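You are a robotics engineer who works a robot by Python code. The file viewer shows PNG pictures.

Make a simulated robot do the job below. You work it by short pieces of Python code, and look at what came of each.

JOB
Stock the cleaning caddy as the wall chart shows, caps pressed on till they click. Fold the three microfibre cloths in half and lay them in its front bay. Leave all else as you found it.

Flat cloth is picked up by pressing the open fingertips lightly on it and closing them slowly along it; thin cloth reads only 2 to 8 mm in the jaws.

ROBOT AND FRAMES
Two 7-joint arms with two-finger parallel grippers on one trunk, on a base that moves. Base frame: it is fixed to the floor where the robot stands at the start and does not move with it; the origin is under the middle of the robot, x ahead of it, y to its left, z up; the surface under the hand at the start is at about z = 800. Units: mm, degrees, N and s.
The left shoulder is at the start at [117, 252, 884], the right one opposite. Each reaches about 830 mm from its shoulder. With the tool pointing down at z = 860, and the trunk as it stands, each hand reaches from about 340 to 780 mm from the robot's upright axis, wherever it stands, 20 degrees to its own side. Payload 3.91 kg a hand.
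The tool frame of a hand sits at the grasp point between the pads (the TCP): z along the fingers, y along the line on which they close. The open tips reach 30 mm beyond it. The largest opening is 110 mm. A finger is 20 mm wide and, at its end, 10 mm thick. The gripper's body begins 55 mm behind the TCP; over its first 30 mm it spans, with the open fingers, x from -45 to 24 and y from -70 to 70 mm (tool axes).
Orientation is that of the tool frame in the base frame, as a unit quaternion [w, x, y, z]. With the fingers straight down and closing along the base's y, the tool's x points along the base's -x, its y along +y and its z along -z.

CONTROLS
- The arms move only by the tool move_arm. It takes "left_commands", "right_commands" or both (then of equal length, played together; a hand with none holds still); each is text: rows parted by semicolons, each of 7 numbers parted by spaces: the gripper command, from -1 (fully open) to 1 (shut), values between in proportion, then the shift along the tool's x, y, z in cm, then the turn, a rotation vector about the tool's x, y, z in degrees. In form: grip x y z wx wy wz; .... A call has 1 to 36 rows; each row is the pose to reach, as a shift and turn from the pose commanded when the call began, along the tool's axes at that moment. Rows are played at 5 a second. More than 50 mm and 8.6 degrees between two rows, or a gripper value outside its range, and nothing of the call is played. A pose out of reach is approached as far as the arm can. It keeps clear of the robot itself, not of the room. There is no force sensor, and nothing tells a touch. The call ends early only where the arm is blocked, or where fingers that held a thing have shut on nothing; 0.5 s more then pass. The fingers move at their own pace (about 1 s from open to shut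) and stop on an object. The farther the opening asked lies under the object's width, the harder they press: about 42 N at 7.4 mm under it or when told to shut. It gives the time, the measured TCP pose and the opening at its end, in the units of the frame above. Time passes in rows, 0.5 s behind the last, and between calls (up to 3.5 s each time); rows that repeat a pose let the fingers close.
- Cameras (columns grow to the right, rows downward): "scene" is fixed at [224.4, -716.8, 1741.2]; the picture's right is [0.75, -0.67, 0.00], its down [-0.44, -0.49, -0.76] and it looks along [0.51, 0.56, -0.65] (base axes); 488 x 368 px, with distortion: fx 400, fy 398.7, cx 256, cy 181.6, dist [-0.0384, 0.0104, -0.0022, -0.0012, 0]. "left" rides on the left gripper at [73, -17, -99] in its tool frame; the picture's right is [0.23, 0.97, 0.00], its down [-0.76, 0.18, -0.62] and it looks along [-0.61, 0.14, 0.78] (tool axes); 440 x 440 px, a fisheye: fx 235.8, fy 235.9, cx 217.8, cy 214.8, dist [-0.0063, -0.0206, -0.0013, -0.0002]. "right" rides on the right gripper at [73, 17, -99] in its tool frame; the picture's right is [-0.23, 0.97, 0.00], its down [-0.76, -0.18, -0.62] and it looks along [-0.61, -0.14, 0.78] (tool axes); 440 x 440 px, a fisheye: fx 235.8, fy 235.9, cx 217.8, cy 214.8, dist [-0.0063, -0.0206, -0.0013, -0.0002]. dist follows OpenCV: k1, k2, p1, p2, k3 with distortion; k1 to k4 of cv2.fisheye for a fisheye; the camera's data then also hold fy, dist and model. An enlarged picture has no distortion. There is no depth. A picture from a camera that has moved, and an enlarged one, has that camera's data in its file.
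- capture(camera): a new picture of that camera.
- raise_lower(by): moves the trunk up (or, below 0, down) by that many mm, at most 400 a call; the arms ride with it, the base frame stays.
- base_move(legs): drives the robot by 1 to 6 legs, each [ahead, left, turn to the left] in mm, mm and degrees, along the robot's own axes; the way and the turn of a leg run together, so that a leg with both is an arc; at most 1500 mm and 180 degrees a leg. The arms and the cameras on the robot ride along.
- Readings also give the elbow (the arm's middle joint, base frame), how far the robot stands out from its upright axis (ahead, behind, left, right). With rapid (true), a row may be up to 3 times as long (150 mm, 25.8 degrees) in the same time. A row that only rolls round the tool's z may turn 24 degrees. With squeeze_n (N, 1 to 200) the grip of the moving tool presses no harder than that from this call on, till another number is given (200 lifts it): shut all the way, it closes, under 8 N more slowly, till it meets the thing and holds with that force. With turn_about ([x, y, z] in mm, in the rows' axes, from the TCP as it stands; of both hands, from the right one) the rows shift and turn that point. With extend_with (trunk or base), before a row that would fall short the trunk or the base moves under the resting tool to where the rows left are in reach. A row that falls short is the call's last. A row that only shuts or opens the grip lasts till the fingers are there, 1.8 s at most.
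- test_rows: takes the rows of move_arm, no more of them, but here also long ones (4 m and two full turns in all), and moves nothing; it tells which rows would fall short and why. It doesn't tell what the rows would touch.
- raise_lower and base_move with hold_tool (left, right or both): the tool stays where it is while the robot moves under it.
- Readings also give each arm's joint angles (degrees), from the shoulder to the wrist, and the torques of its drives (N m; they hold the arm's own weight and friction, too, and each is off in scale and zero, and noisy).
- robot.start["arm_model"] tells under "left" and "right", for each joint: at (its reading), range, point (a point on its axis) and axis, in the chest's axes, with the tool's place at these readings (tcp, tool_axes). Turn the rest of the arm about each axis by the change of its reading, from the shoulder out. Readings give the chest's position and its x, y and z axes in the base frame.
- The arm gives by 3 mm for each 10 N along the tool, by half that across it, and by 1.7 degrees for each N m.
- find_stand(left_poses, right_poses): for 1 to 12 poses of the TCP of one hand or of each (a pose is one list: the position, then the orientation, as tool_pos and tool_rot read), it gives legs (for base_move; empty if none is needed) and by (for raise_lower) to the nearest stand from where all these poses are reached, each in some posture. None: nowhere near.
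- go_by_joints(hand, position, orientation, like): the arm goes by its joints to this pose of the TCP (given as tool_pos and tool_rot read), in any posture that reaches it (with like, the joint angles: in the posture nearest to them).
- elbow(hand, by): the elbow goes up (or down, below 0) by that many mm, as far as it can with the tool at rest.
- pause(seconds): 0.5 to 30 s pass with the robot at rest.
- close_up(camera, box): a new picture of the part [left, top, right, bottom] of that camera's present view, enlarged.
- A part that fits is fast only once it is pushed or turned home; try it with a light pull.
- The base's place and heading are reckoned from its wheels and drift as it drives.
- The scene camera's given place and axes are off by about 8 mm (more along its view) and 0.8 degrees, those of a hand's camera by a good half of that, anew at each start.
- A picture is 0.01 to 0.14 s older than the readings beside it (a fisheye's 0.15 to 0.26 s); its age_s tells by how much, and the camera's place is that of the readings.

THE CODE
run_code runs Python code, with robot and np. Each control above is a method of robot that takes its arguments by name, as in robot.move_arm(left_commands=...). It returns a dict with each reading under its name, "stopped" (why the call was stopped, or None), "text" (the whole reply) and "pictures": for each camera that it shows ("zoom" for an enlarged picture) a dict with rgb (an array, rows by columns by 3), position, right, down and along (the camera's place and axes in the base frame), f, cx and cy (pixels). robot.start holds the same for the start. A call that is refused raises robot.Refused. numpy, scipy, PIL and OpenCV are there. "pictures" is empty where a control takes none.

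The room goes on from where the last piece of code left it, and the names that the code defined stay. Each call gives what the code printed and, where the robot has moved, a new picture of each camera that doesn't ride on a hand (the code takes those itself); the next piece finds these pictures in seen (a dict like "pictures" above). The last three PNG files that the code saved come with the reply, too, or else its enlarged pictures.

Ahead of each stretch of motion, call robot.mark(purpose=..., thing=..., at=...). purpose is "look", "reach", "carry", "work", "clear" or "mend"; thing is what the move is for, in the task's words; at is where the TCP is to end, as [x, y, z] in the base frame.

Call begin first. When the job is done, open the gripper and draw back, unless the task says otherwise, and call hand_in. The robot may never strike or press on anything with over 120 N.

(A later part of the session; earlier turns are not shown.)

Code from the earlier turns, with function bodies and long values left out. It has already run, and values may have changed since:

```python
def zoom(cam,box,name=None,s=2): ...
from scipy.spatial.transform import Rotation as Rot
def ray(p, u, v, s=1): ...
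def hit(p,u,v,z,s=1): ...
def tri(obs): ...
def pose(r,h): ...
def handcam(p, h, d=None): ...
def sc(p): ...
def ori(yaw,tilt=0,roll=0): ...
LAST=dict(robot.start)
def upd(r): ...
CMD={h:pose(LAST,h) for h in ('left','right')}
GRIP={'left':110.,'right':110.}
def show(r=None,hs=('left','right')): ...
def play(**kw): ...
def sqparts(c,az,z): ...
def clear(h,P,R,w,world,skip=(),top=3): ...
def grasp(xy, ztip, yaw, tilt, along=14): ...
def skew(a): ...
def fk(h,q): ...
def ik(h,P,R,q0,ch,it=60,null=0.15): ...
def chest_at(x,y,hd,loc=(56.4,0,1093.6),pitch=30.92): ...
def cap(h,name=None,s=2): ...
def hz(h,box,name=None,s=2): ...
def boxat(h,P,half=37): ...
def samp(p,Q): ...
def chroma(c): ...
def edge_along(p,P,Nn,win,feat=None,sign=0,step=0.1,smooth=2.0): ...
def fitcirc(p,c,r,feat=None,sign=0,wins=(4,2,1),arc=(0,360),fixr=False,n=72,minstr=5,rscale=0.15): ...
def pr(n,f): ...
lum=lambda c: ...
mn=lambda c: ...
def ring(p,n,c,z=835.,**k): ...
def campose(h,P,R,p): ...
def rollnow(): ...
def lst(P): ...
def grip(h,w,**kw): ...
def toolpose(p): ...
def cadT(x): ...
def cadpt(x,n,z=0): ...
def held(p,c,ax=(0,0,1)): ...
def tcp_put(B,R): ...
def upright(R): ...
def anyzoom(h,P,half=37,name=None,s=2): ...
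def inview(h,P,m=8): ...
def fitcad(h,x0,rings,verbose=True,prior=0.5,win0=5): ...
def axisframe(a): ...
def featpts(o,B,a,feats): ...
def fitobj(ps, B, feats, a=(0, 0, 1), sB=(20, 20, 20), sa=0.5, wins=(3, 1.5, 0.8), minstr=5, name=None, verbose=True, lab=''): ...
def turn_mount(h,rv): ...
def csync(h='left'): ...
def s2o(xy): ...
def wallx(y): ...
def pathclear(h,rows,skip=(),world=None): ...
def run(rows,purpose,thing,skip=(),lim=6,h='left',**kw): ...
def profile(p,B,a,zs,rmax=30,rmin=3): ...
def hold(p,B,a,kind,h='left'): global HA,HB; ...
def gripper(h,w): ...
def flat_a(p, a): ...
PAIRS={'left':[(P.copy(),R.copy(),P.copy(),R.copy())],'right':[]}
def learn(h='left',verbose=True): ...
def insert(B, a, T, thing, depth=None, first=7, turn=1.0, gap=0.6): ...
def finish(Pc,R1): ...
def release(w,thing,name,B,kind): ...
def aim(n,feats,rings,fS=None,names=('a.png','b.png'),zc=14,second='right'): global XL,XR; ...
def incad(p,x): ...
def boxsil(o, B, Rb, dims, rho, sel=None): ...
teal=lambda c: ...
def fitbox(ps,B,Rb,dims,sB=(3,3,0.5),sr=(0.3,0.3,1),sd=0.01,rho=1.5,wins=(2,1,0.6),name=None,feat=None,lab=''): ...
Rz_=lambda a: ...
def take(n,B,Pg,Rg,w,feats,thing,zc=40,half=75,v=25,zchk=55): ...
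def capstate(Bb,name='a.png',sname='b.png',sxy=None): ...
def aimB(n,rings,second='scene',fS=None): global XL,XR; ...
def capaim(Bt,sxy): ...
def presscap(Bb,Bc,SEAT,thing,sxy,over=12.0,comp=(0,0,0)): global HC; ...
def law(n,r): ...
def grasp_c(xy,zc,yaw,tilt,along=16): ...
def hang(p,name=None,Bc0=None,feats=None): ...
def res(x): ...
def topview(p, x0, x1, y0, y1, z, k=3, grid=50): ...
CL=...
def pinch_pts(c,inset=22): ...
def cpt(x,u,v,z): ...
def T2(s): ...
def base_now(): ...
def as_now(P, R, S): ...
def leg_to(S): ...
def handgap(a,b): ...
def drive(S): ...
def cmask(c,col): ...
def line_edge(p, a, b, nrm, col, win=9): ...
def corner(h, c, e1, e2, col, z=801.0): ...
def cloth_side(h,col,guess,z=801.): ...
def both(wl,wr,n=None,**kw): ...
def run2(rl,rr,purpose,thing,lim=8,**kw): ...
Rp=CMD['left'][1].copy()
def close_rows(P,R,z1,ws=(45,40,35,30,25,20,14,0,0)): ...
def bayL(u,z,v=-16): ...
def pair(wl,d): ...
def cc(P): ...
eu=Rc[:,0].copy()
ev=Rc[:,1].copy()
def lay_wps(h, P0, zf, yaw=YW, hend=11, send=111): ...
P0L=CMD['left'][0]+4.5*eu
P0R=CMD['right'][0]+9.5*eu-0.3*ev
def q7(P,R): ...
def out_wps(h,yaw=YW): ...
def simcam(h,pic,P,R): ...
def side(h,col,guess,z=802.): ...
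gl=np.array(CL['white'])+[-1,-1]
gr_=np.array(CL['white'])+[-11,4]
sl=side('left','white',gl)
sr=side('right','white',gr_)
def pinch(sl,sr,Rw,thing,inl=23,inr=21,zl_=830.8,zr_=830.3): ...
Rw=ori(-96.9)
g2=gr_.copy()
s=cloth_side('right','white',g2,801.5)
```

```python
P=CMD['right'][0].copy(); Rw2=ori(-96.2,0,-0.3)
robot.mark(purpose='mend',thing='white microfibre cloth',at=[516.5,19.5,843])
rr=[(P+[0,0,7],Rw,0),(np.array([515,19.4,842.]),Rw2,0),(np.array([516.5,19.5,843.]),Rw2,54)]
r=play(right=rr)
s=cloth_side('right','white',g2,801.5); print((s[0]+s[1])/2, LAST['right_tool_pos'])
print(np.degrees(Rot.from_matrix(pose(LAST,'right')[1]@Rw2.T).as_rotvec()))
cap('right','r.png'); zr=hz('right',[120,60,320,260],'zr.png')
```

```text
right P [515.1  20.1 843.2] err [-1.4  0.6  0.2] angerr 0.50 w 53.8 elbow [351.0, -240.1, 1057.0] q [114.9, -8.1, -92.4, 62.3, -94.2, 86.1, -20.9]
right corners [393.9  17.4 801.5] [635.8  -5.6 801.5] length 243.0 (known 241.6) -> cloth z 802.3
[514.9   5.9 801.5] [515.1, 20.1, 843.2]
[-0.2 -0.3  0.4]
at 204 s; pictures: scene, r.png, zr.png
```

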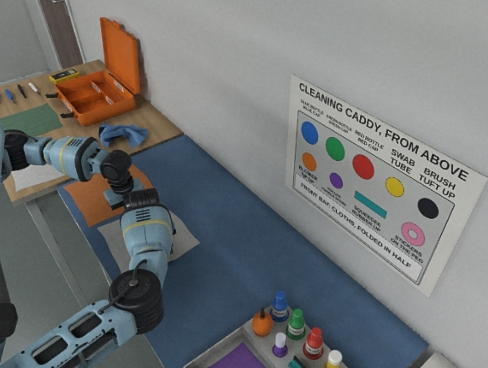

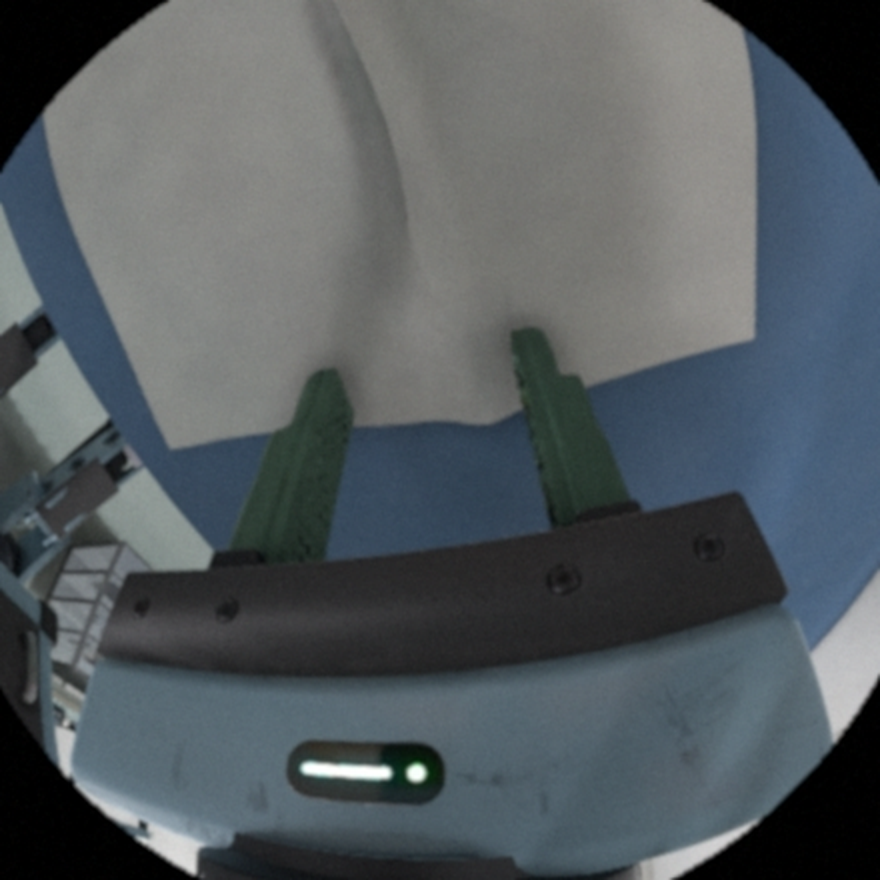

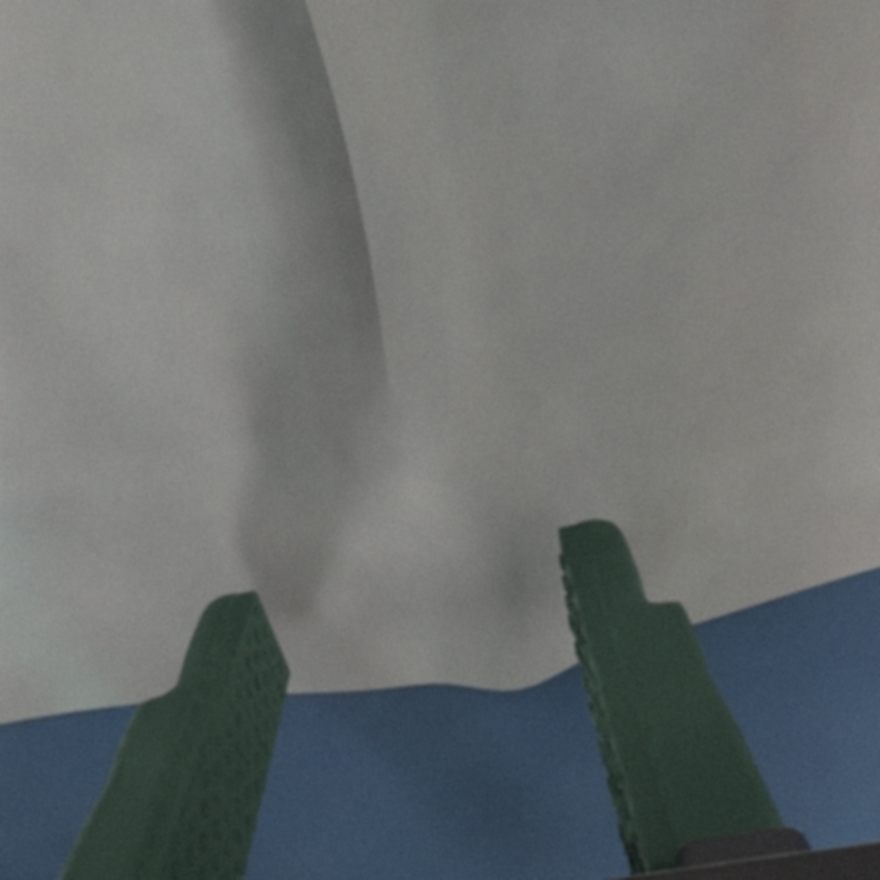

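```python
T=np.array([517.3,19.5,829.6])
robot.mark(purpose='mend',thing='white microfibre cloth',at=lst(T))
rr=[(T+[0,0,5],Rw2,54),(T,Rw2,54)]+[(T,Rw2,w) for w in (50,46,42,38,34,30,25,20,14,0)]
r=play(right=rr)
cap('right','r.png'); cap('left','l.png')
```

```text
right P [516.3  20.6 833.4] err [-1.   1.1  3.8] angerr 0.61 w 3.2 elbow [350.0, -237.1, 1051.2] q [113.9, -8.5, -92.8, 61.0, -94.5, 85.4, -21.8]
at 213 s; pictures: scene, r.png, l.png
```

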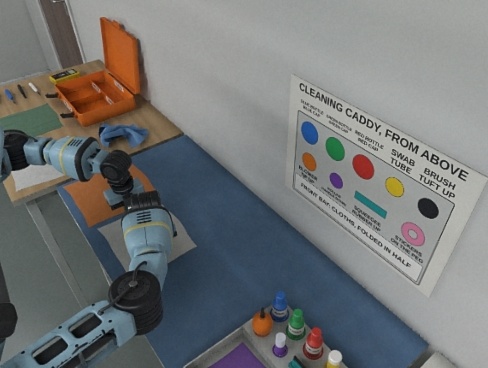

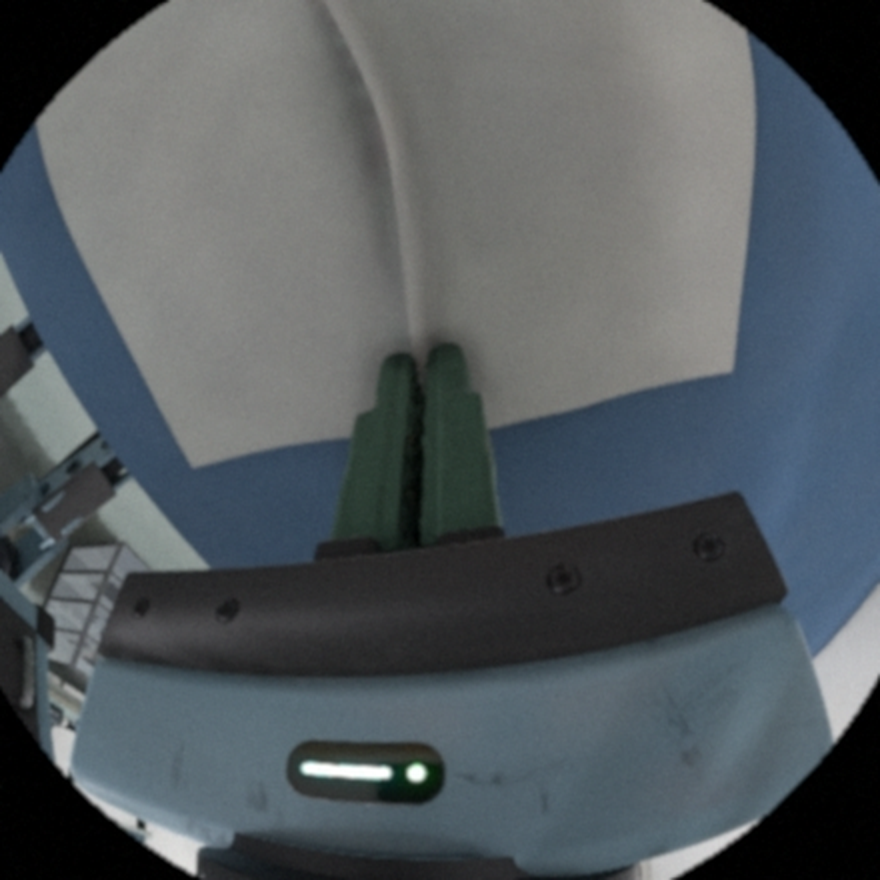

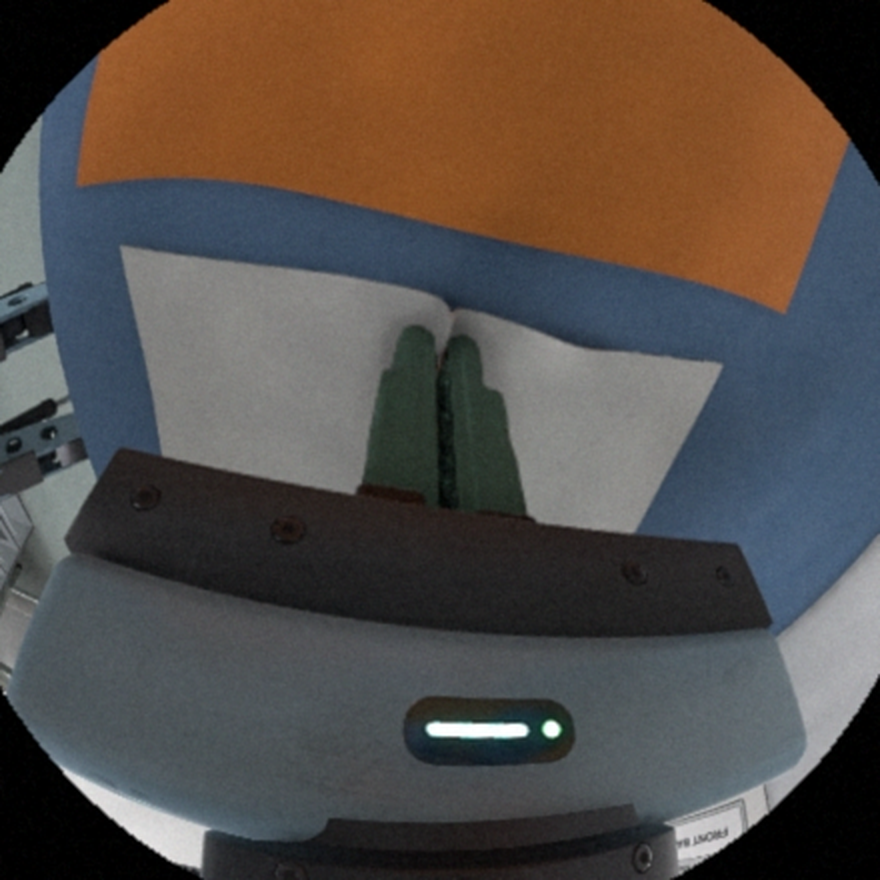

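```python
def halves(h,uvs):
    p=handcam(cap(h),h); out=[]
    for u,v in uvs: out.append(p['R'].T@(hit(p,u,v,802,2)-p['P']))
    print(h,np.round(out,1).tolist()); return out
a=halves('left',[(120,245),(722,364)]); b=halves('right',[(192,467),(733,372)])
dif=[abs(a[0][1]+a[1][1]),abs(b[0][1]+b[1][1])]; print('uneven by',dif)
def lift(thing,dl=np.array([-8,0,0.]),yaw=None,z=997):
    (PL,RL),(PR,RR)=CMD['left'],CMD['right']
    rl,rr=both([(np.r_[PL[:2],900],RL,0),(np.r_[PL[:2],z]+dl,RL,0)],[(np.r_[PR[:2],899.3],RR,0),(np.r_[PR[:2],z-0.5]+dl,RL,0)],v=24)
    return run2(rl,rr,'work',thing)
if max(dif)<8:
    r=lift('white microfibre cloth')
    cap('right','r.png'); zl=hz('left',[170,90,270,190],'zl.png'); s1=sc(zoom('scene',[70,150,200,260],'s.png'))
```

```text
left [[22.9, -109.7, 30.5], [23.9, 103.2, 32.8]]
right [[-19.7, -105.5, 31.6], [-19.7, 106.2, 31.0]]
uneven by [np.float64(6.455107835871701), np.float64(0.7185632861447431)]
12 rows; every row is in reach | clear ([(334, 'wall', 'body', 0)], [(338, 'wall', 'body', 0)])
left P [530.8 217.9 997.3] err [-1.2  0.1  0.3] angerr 0.48 w 2.2 elbow [332.9, 447.1, 1122.0] q [127.0, 53.9, -82.9, 100.7, 96.0, -101.3, -41.6]
right P [508.3  20.4 996.2] err [-1.   0.9 -0.3] angerr 0.63 w 2.2 elbow [349.0, -241.1, 1140.0] q [127.9, -7.9, -83.4, 63.1, -85.9, 98.2, -19.2]
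at 216 s; pictures: scene, r.png, zl.png, s.png
```

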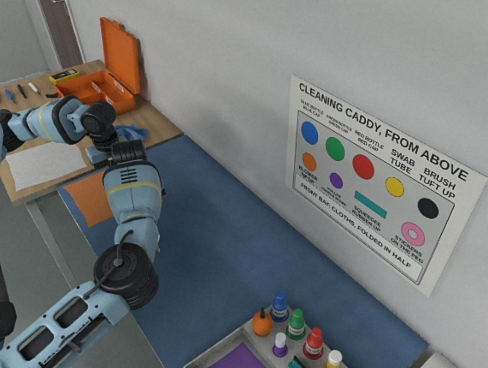

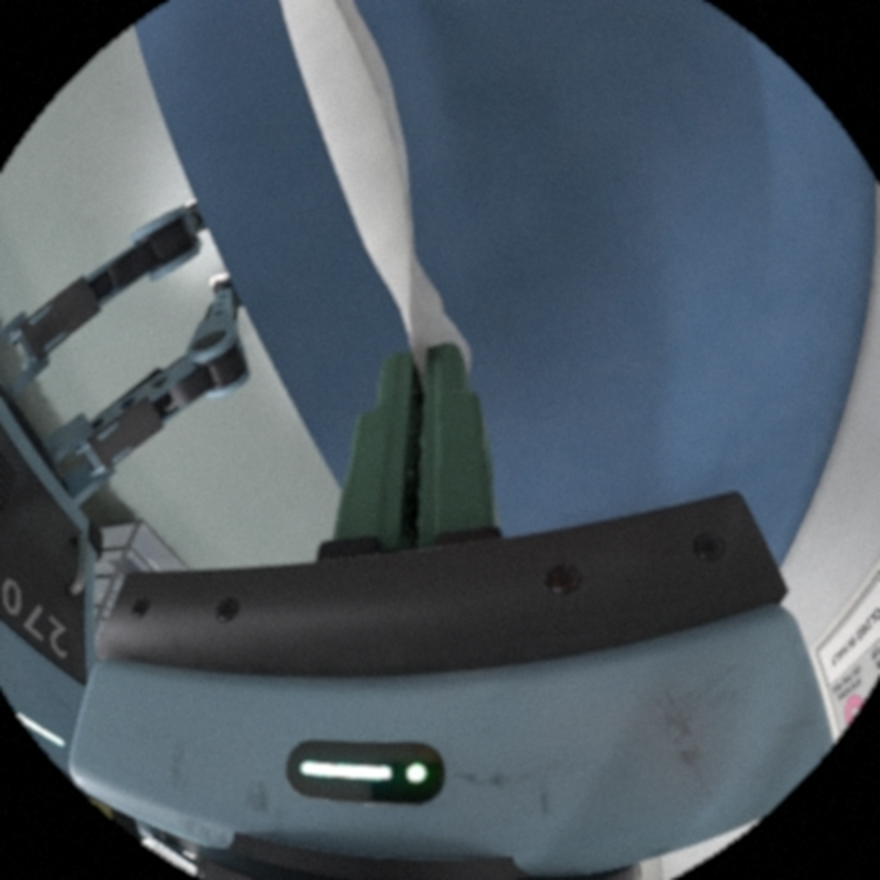

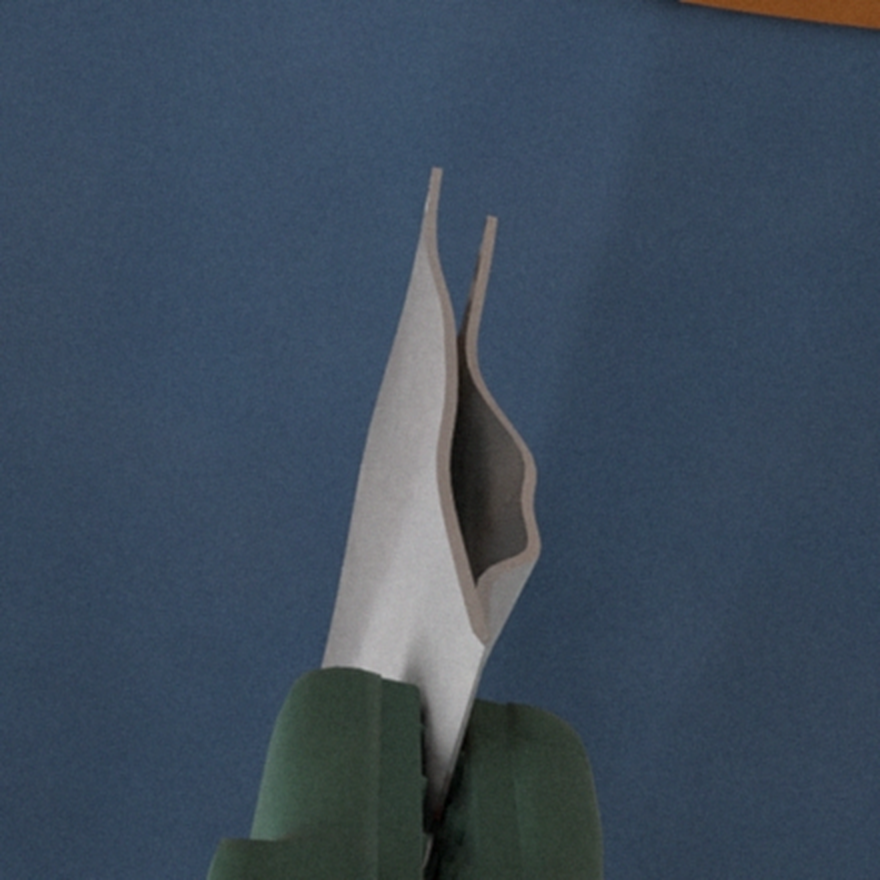

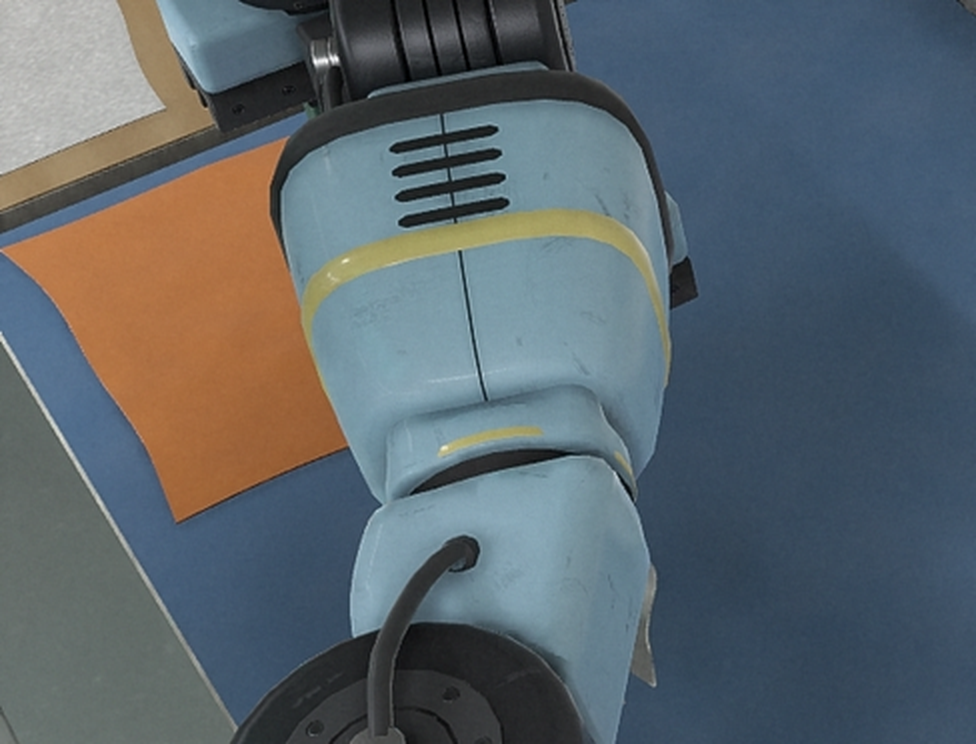

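```python
def drive2(d):
    e={h:(pose(LAST,h),CMD[h]) for h in CMD}
    r=upd(robot.base_move(legs=[leg_to(base_now()+d)])); print('base',base_now(),r.get('stopped'))
    yaw=np.mean([Rot.from_matrix(pose(LAST,h)[1]@e[h][0][1].T).as_rotvec()[2] for h in CMD]); M=Rz_(np.degrees(yaw))
    for h in CMD:
        (P0,R0),(C0,CR0)=e[h]; CMD[h]=(pose(LAST,h)[0]+M@(C0-P0),M@CR0); PAIRS[h][:]=[]; print(h,'moved',pose(LAST,h)[0]-P0)
    print('turned %.2f'%np.degrees(yaw)); show(r); return r
robot.mark(purpose='carry',thing='white microfibre cloth',at=lst(CMD['left'][0]+[-26,-273,0]))
r=drive2(np.array([-26,-273,0.]))
cap('left','l.png'); zr2=hz('right',[130,110,380,290],'zr2.png')
```

```text
base [ -46.9 -285.7   -7.3] None
left moved [ -26.5 -269.2   -0.3]
right moved [ -26.5 -269.6    0.1]
turned 0.00
left P [504.3 -51.3 997. ] err [-1.2  0.1  0.3] angerr 0.48 w 2.2 elbow [306.9, 178.0, 1121.9] q [127.0, 53.9, -82.9, 100.7, 96.0, -101.3, -41.6]
right P [ 481.8 -249.2  996.3] err [-1.   0.9 -0.3] angerr 0.63 w 2.2 elbow [323.0, -511.1, 1139.9] q [127.9, -7.8, -83.4, 63.2, -85.9, 98.2, -19.2]
at 220 s; pictures: scene, l.png, zr2.png
```

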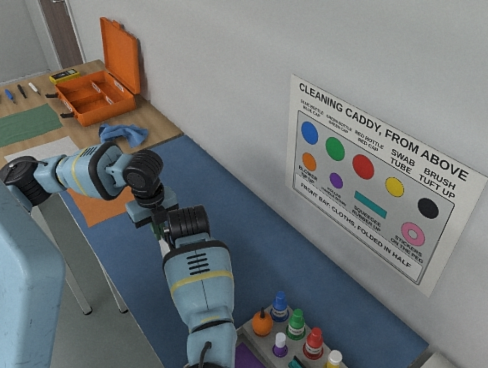

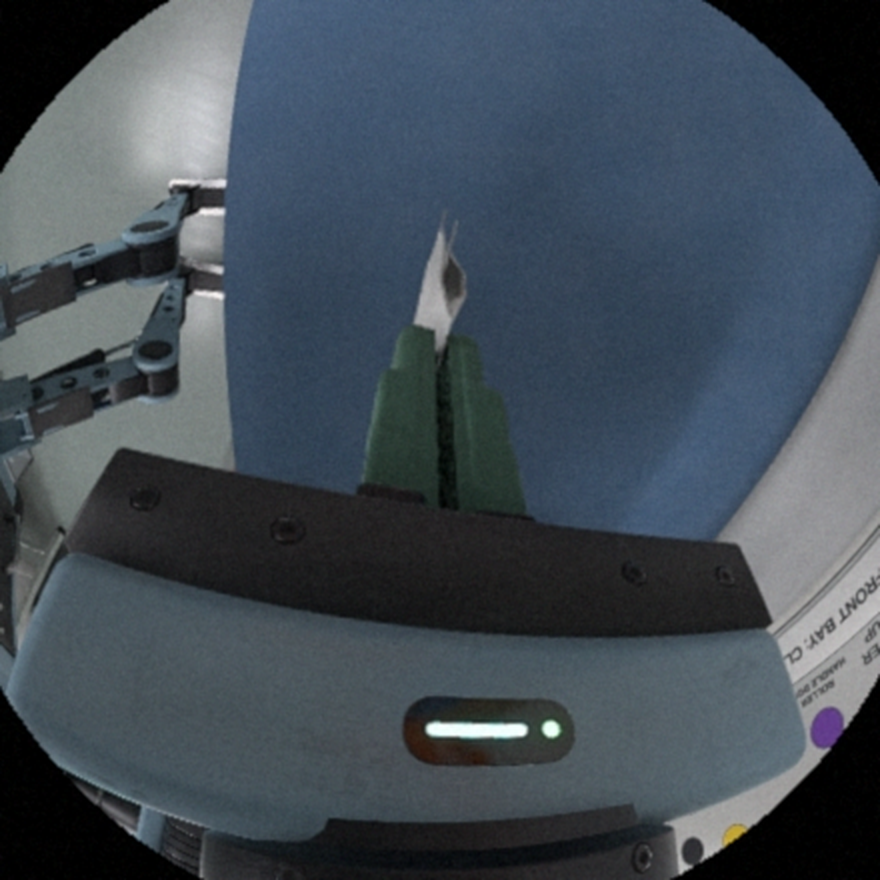

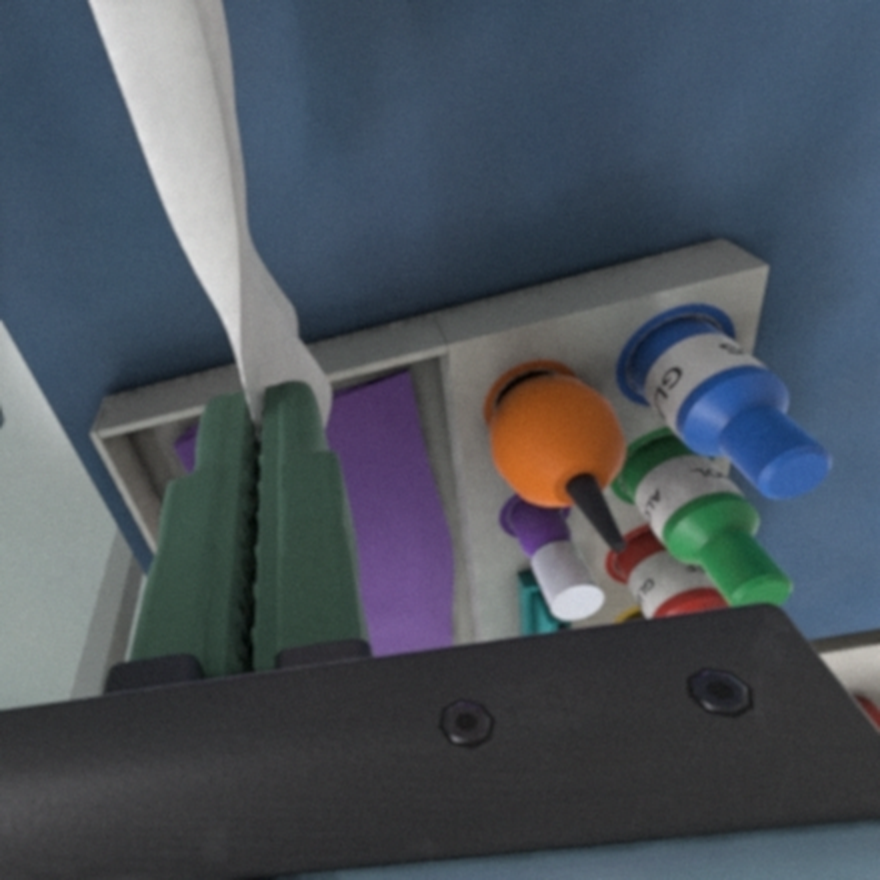

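```python
old=dict(inBL=[-101.1,35.1],inFL=[-257,33.7],outFL=[-261.4,36.9],outBL=[25.8,39.4],back2=[-100.2,-157.8])
for nm,(u,v) in dict(inBL=(441,355),inFL=(102,438),outFL=(90,433),outBL=(769,266),back2=(474,638)).items():
    c=cc(hit(zr2,u,v,836,2)); print(nm,c,c[:2]-old[nm])
print(CMD['right'][0]-CMD['left'][0], np.linalg.norm(CMD['right'][0]-CMD['left'][0]))
print(cc(bayL(-110,962)),P0L,P0R,P0R-P0L,np.linalg.norm(P0R-P0L))
print([np.round(Rot.from_matrix(CMD[h][1]@ori(-95.3).T).as_rotvec(degrees=True),2) for h in CMD])
```

```text
inBL [-99.3  37.1   1. ] [1.8 2. ]
inFL [-255.4   35.2    1. ] [1.6 1.5]
outFL [-259.6   39.1    1. ] [1.8 2.2]
outBL [27.2 42.3  1. ] [1.4 2.9]
back2 [ -99.6 -153.     1. ] [0.6 4.8]
[ -22.7 -198.7   -0.1] 199.98026917061927
[-110.1  -15.   127. ] [ 523.7 -367.7  962. ] [ 507.5 -568.9  961.5] [ -16.2 -201.2   -0.5] 201.8550082372058
[array([ 0. ,  0. , -1.6]), array([ 0. , -0. , -1.6])]
at 220 s; pictures: none, as the robot has not moved
```

```python
dirLR=(P0R-P0L)*[1,1,0]; dirLR/=np.linalg.norm(dirLR)
def to_bay(drift,du,dv,z,dist,thing):
    A=P0L+drift[0]*eu+drift[1]*ev+du*eu+dv*ev; A[2]=z; d=dirLR*dist+[0,0,-0.5]
    CL_,CR_=CMD['left'][0],CMD['right'][0]; Rm=ori(-96.0); top=np.r_[(A-3*eu)[:2],1006]
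    m1=np.r_[(CL_+0.25*(top-CL_))[:2],1006]; d1=(CR_-CL_)*0.75+0.25*d
    wl=[(m1,Rm,0),(top,Rp,0),(A,Rp,0)]; wr=[(m1+d1,Rm,0),(top+d,Rp,0),(A+d,Rp,0)]
    rl,rr=both(wl,wr,v=36,rad=14,ramp=3)
    print([round(float(np.linalg.norm(a[0]-b[0])),1) for a,b in zip(rl,rr)])
    return run2(rl,rr,'carry',thing)
r=to_bay((1.7,2),-3.5,-1,968,200.3,'white microfibre cloth')
zl=hz('left',[60,40,280,260],'zl.png'); zr=hz('right',[60,40,280,260],'zr.png'); s1=sc(zoom('scene',[200,280,320,368],'s.png'))
```

```text
[200.0, 200.0, 200.0, 200.0, 200.1, 200.1, 200.1, 200.2, 200.2, 200.3, 200.3, 200.3, 200.3, 200.3, 200.3]
15 rows; every row is in reach | clear ([(34, 'blower', 'fing', 13), (68, 'roller', 'fing', 13)], [(68, 'sq4', 'fing', 13), (71, 'peg', 'fing', 14)])
left P [ 522.2 -367.5  968.9] err [ 0.2 -1.   0.9] angerr 0.55 w 2.2 elbow [388.1, -90.0, 1126.0] q [125.8, 4.6, -86.5, 66.8, 93.1, -95.4, -25.2]
right P [ 507.1 -565.7  967.3] err [ 1.2  0.5 -0.2] angerr 0.71 w 2.2 elbow [259.8, -746.1, 1108.1] q [122.7, 34.9, -82.4, 83.9, -89.4, 98.8, -43.3]
at 224 s; pictures: scene, zl.png, zr.png, s.png
```

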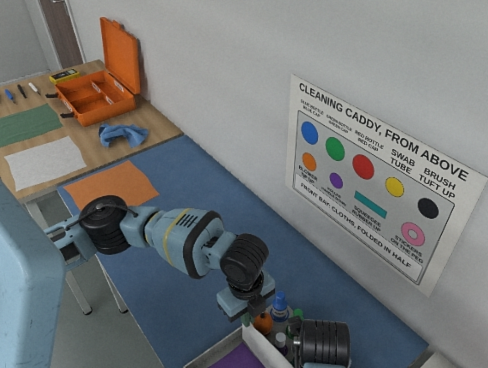

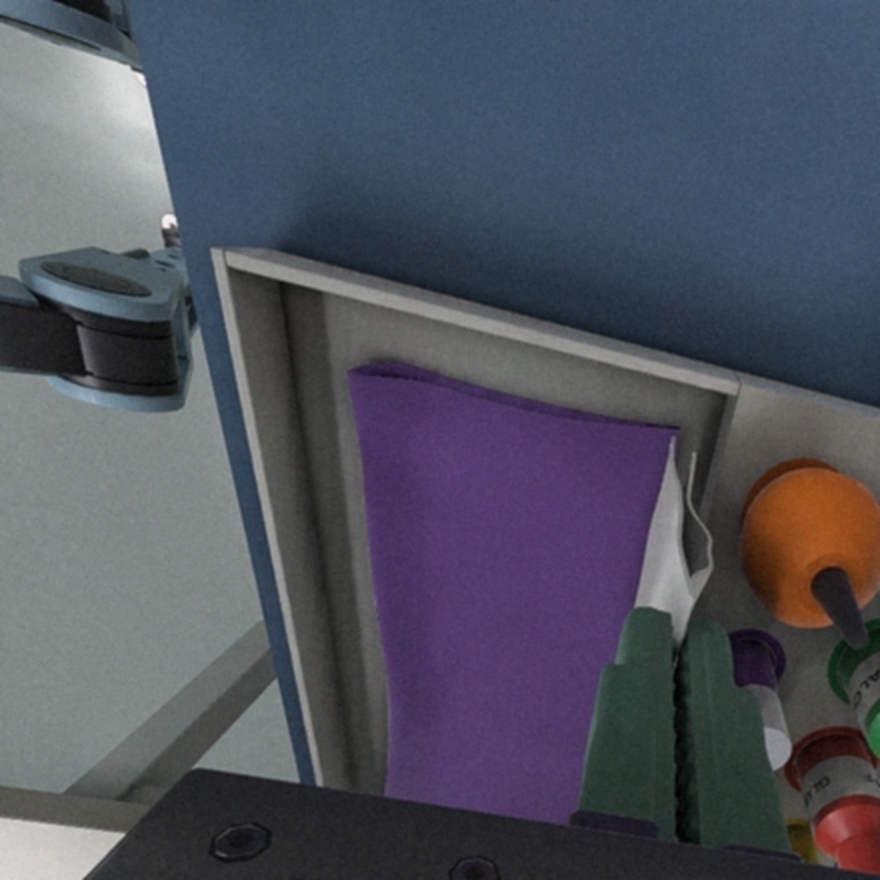

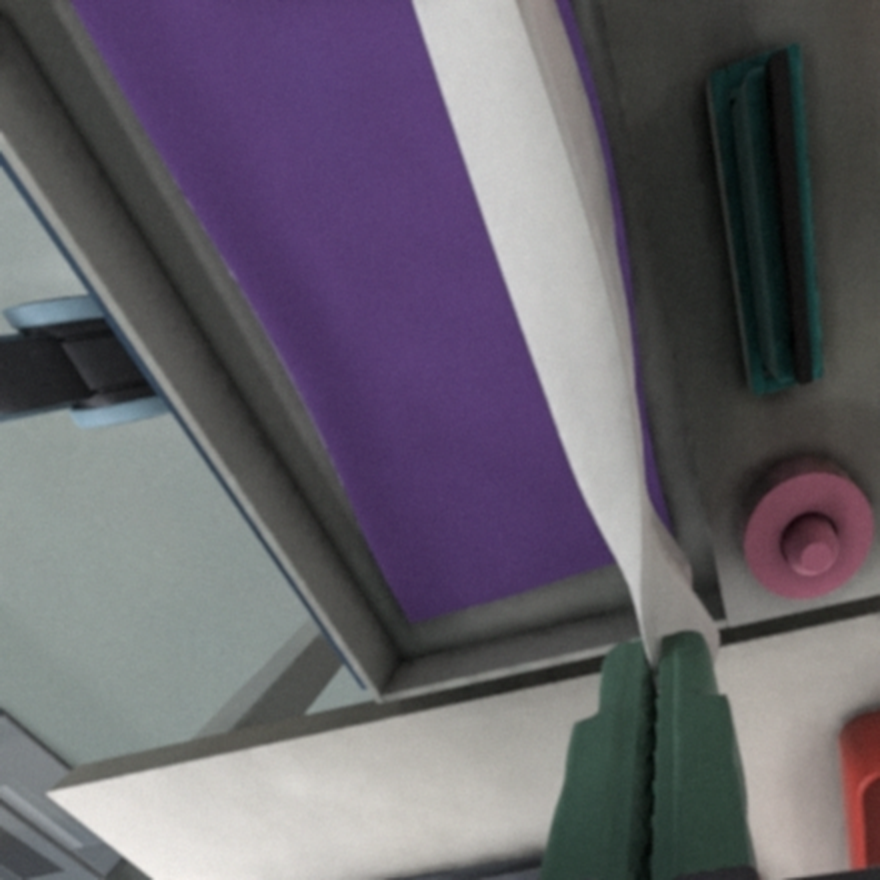

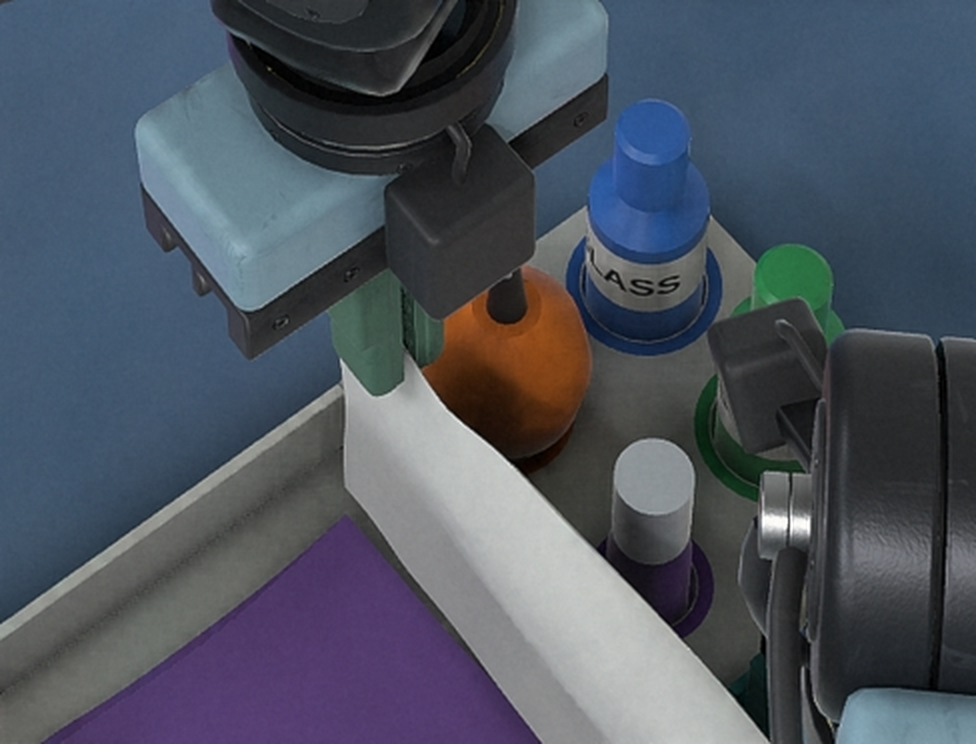

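```python
for z,pts in ((zl,dict(inFL=(227,265,835.5),inBL=(736,393,835.5),pEdge=(680,430,808.5),pFold=(348,371,809.5))),(zr,dict(inFR=(381,694,835.5),inBR=(724,620,835.5),pFold=(412,622,809.5),pEdge=(668,520,808.5),pEdge2=(568,0,808.5),wBot=(413,0,818),wBot2=(560,440,818),wBot3=(520,0,818),wBot4=(716,640,818)))):
    print(z['h'],'TCP',cc(z['P']))
    for nm,(u,v,zz) in pts.items(): print('  ',nm,cc(hit(z,u,v,zz,2)))
C,e=tri([ray(s1,345,484,2),ray(zl,673,436,2)])[:2]; print(cc(C),e,zl['R'].T@(C-zl['P']))
for u,v in [(400,560),(470,640),(545,735)]: print(cc(hit(s1,u,v,C[2],2)))
print(cc(hit(s1,347,517,808,2)),cc(hit(s1,540,740,808,2)))
```

```text
left TCP [-107.7  -14.2  133.8]
   inFL [-253.2   29.5    0.5]
   inBL [-93.3  30.6   0.5]
   pEdge [-107.5   10.6  -26.5]
   pFold [-231.3    3.4  -25.5]
right TCP [-105.7 -212.8  132.4]
   inFR [-249.8 -256.5    0.5]
   inBR [ -91.  -255.9    0.5]
   pFold [-233.3 -237.   -25.5]
   pEdge [-106.3 -219.1  -26.5]
   pEdge2 [-100.   -76.7  -26.5]
   wBot [-139.   -69.6  -17. ]
   wBot2 [-137.7 -178.1  -17. ]
   wBot3 [-111.7  -76.1  -17. ]
   wBot4 [ -96.8 -274.3  -17. ]
[-109.2   10.2  -11.6] [1.5, 1.5] [ 24.9  -3.1 145.3]
[-109.   -18.8  -11.6]
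[-107.5  -49.9  -11.6]
[-107.7  -84.   -11.6]
[-109.     7.7  -27. ] [-105.2  -79.1  -27. ]
at 224 s; pictures: none, as the robot has not moved
```

```python
wl=lay_wps('left',CMD['left'][0]-2*eu-0.5*ev,809.7,send=107); wr=lay_wps('right',CMD['right'][0]-3*eu-0.5*ev,809.5,send=107)
rl,rr=both(wl,wr,v=15,rad=10,ramp=1.5)
r=run2(rl,rr,'carry','white microfibre cloth')
cap('left','l.png'); cap('right','r.png'); zoom('scene',[150,250,310,368],'s.png',2)
```

```text
16 rows; every row is in reach | clear ([(34, 'blower', 'fing', 0), (64, 'roller', 'fing', 1)], [(62, 'peg', 'fing', 1), (62, 'sq4', 'fing', 1)])
left P [ 404.5 -358.2  849. ] err [ 1.4 -0.9  0.1] angerr 0.72 w 2.2 elbow [391.9, -53.0, 1077.7] q [118.6, 10.9, -100.0, 108.9, 64.8, -85.1, 13.4]
right P [ 387.8 -557.   848.1] err [ 1.8 -0.1 -0.6] angerr 0.46 w 2.2 elbow [175.1, -822.0, 1049.9] q [109.0, 54.1, -90.4, 127.9, -120.3, 80.5, -16.1]
at 227 s; pictures: scene, l.png, r.png, s.png
```

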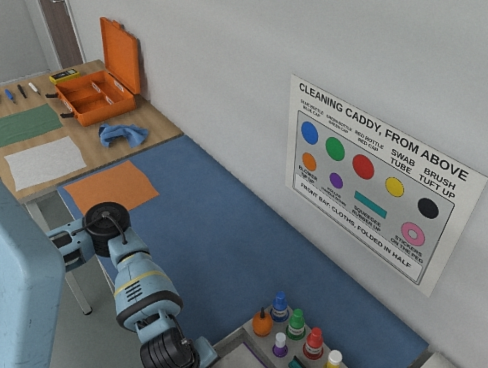

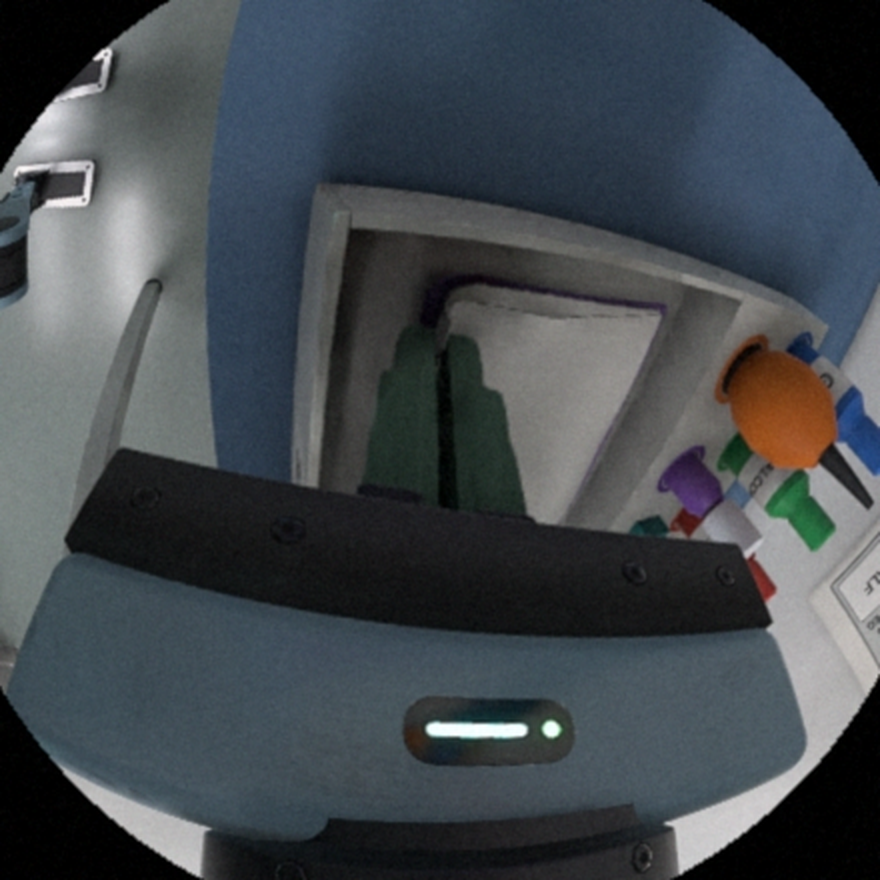

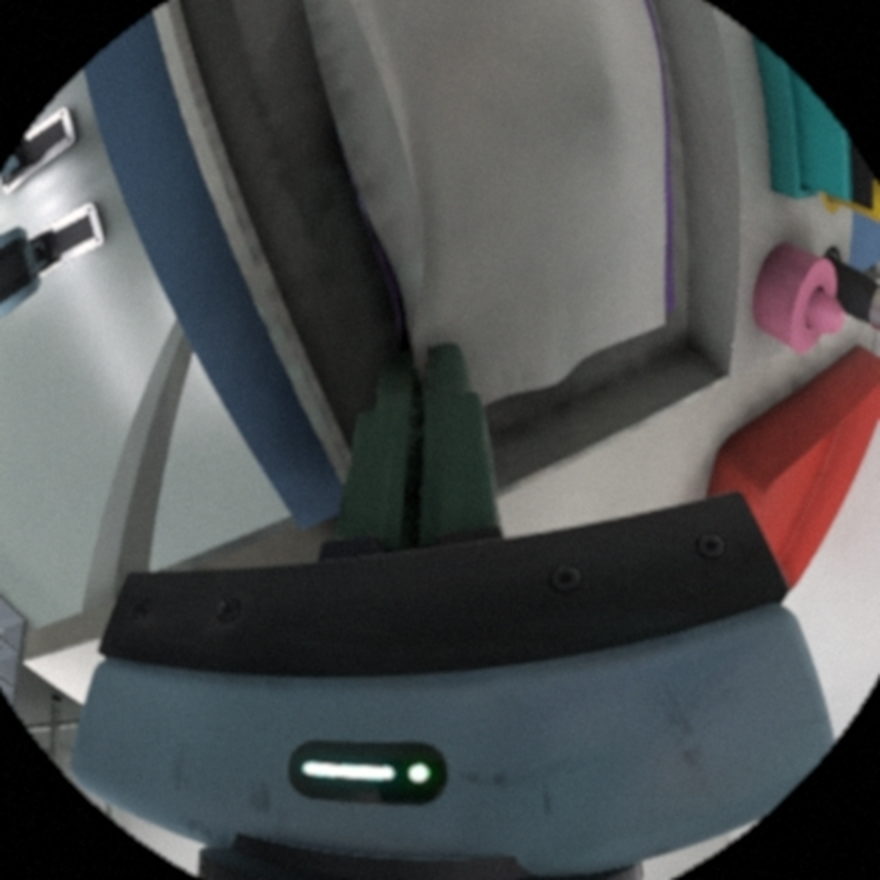

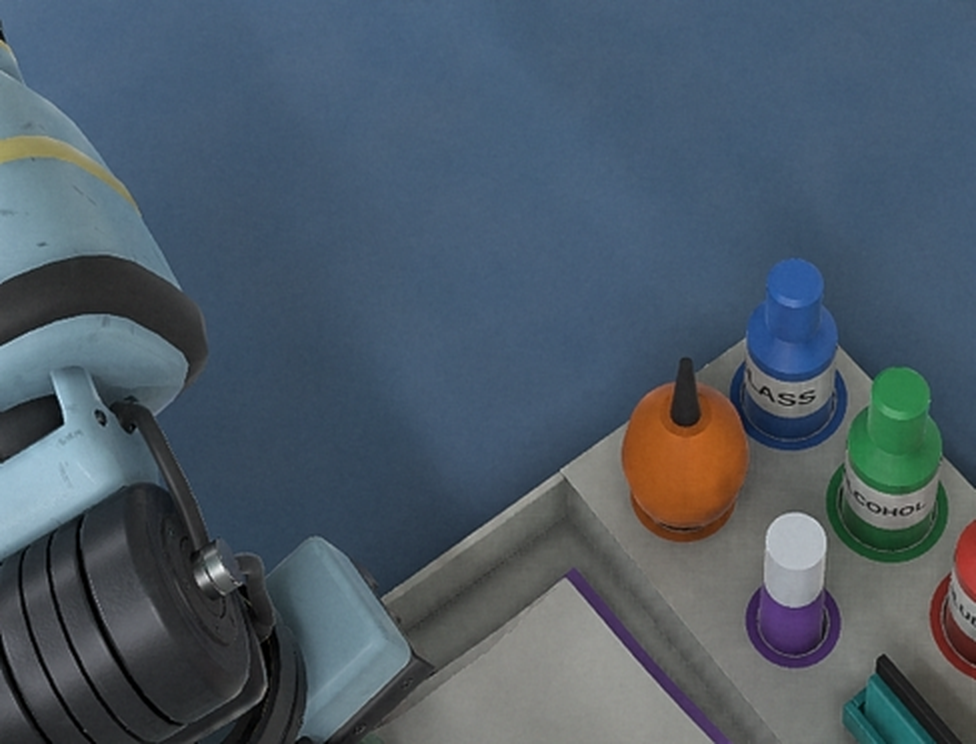

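```python
def let_go(thing):
    GRIP['left']=GRIP['right']=15
    rl,rr=both(out_wps('left'),out_wps('right'),v=20,rad=10,ramp=1.5)
    rl=[(*CMD['left'],15)]+rl; rr=[(*CMD['right'],15)]+rr
    return run2(rl,rr,'clear',thing)
r=let_go('white microfibre cloth')
zl=hz('left',[160,70,320,230],'zl.png'); zr=hz('right',[120,20,340,240],'zr.png'); s1=sc(zoom('scene',[40,140,180,240],'s.png'))
```

```text
8 rows; every row is in reach | clear ([(104, 'blower', 'fing', 6), (125, 'roller', 'fing', 6)], [(111, 'roll', 'fing', 4), (120, 'peg', 'fing', 5)])
left P [ 413.5 -359.4  920.6] err [ 0.4 -1.2  0.6] angerr 0.88 w 29.2 elbow [392.0, -48.0, 1110.0] q [123.1, 11.9, -90.9, 103.9, 79.9, -90.0, 4.3]
right P [ 398.1 -558.5  919.4] err [ 2.1 -0.7 -0.4] angerr 0.52 w 30.4 elbow [191.0, -813.9, 1086.0] q [117.7, 51.6, -84.8, 121.7, -100.9, 88.8, -22.7]
at 229 s; pictures: scene, zl.png, zr.png, s.png
```

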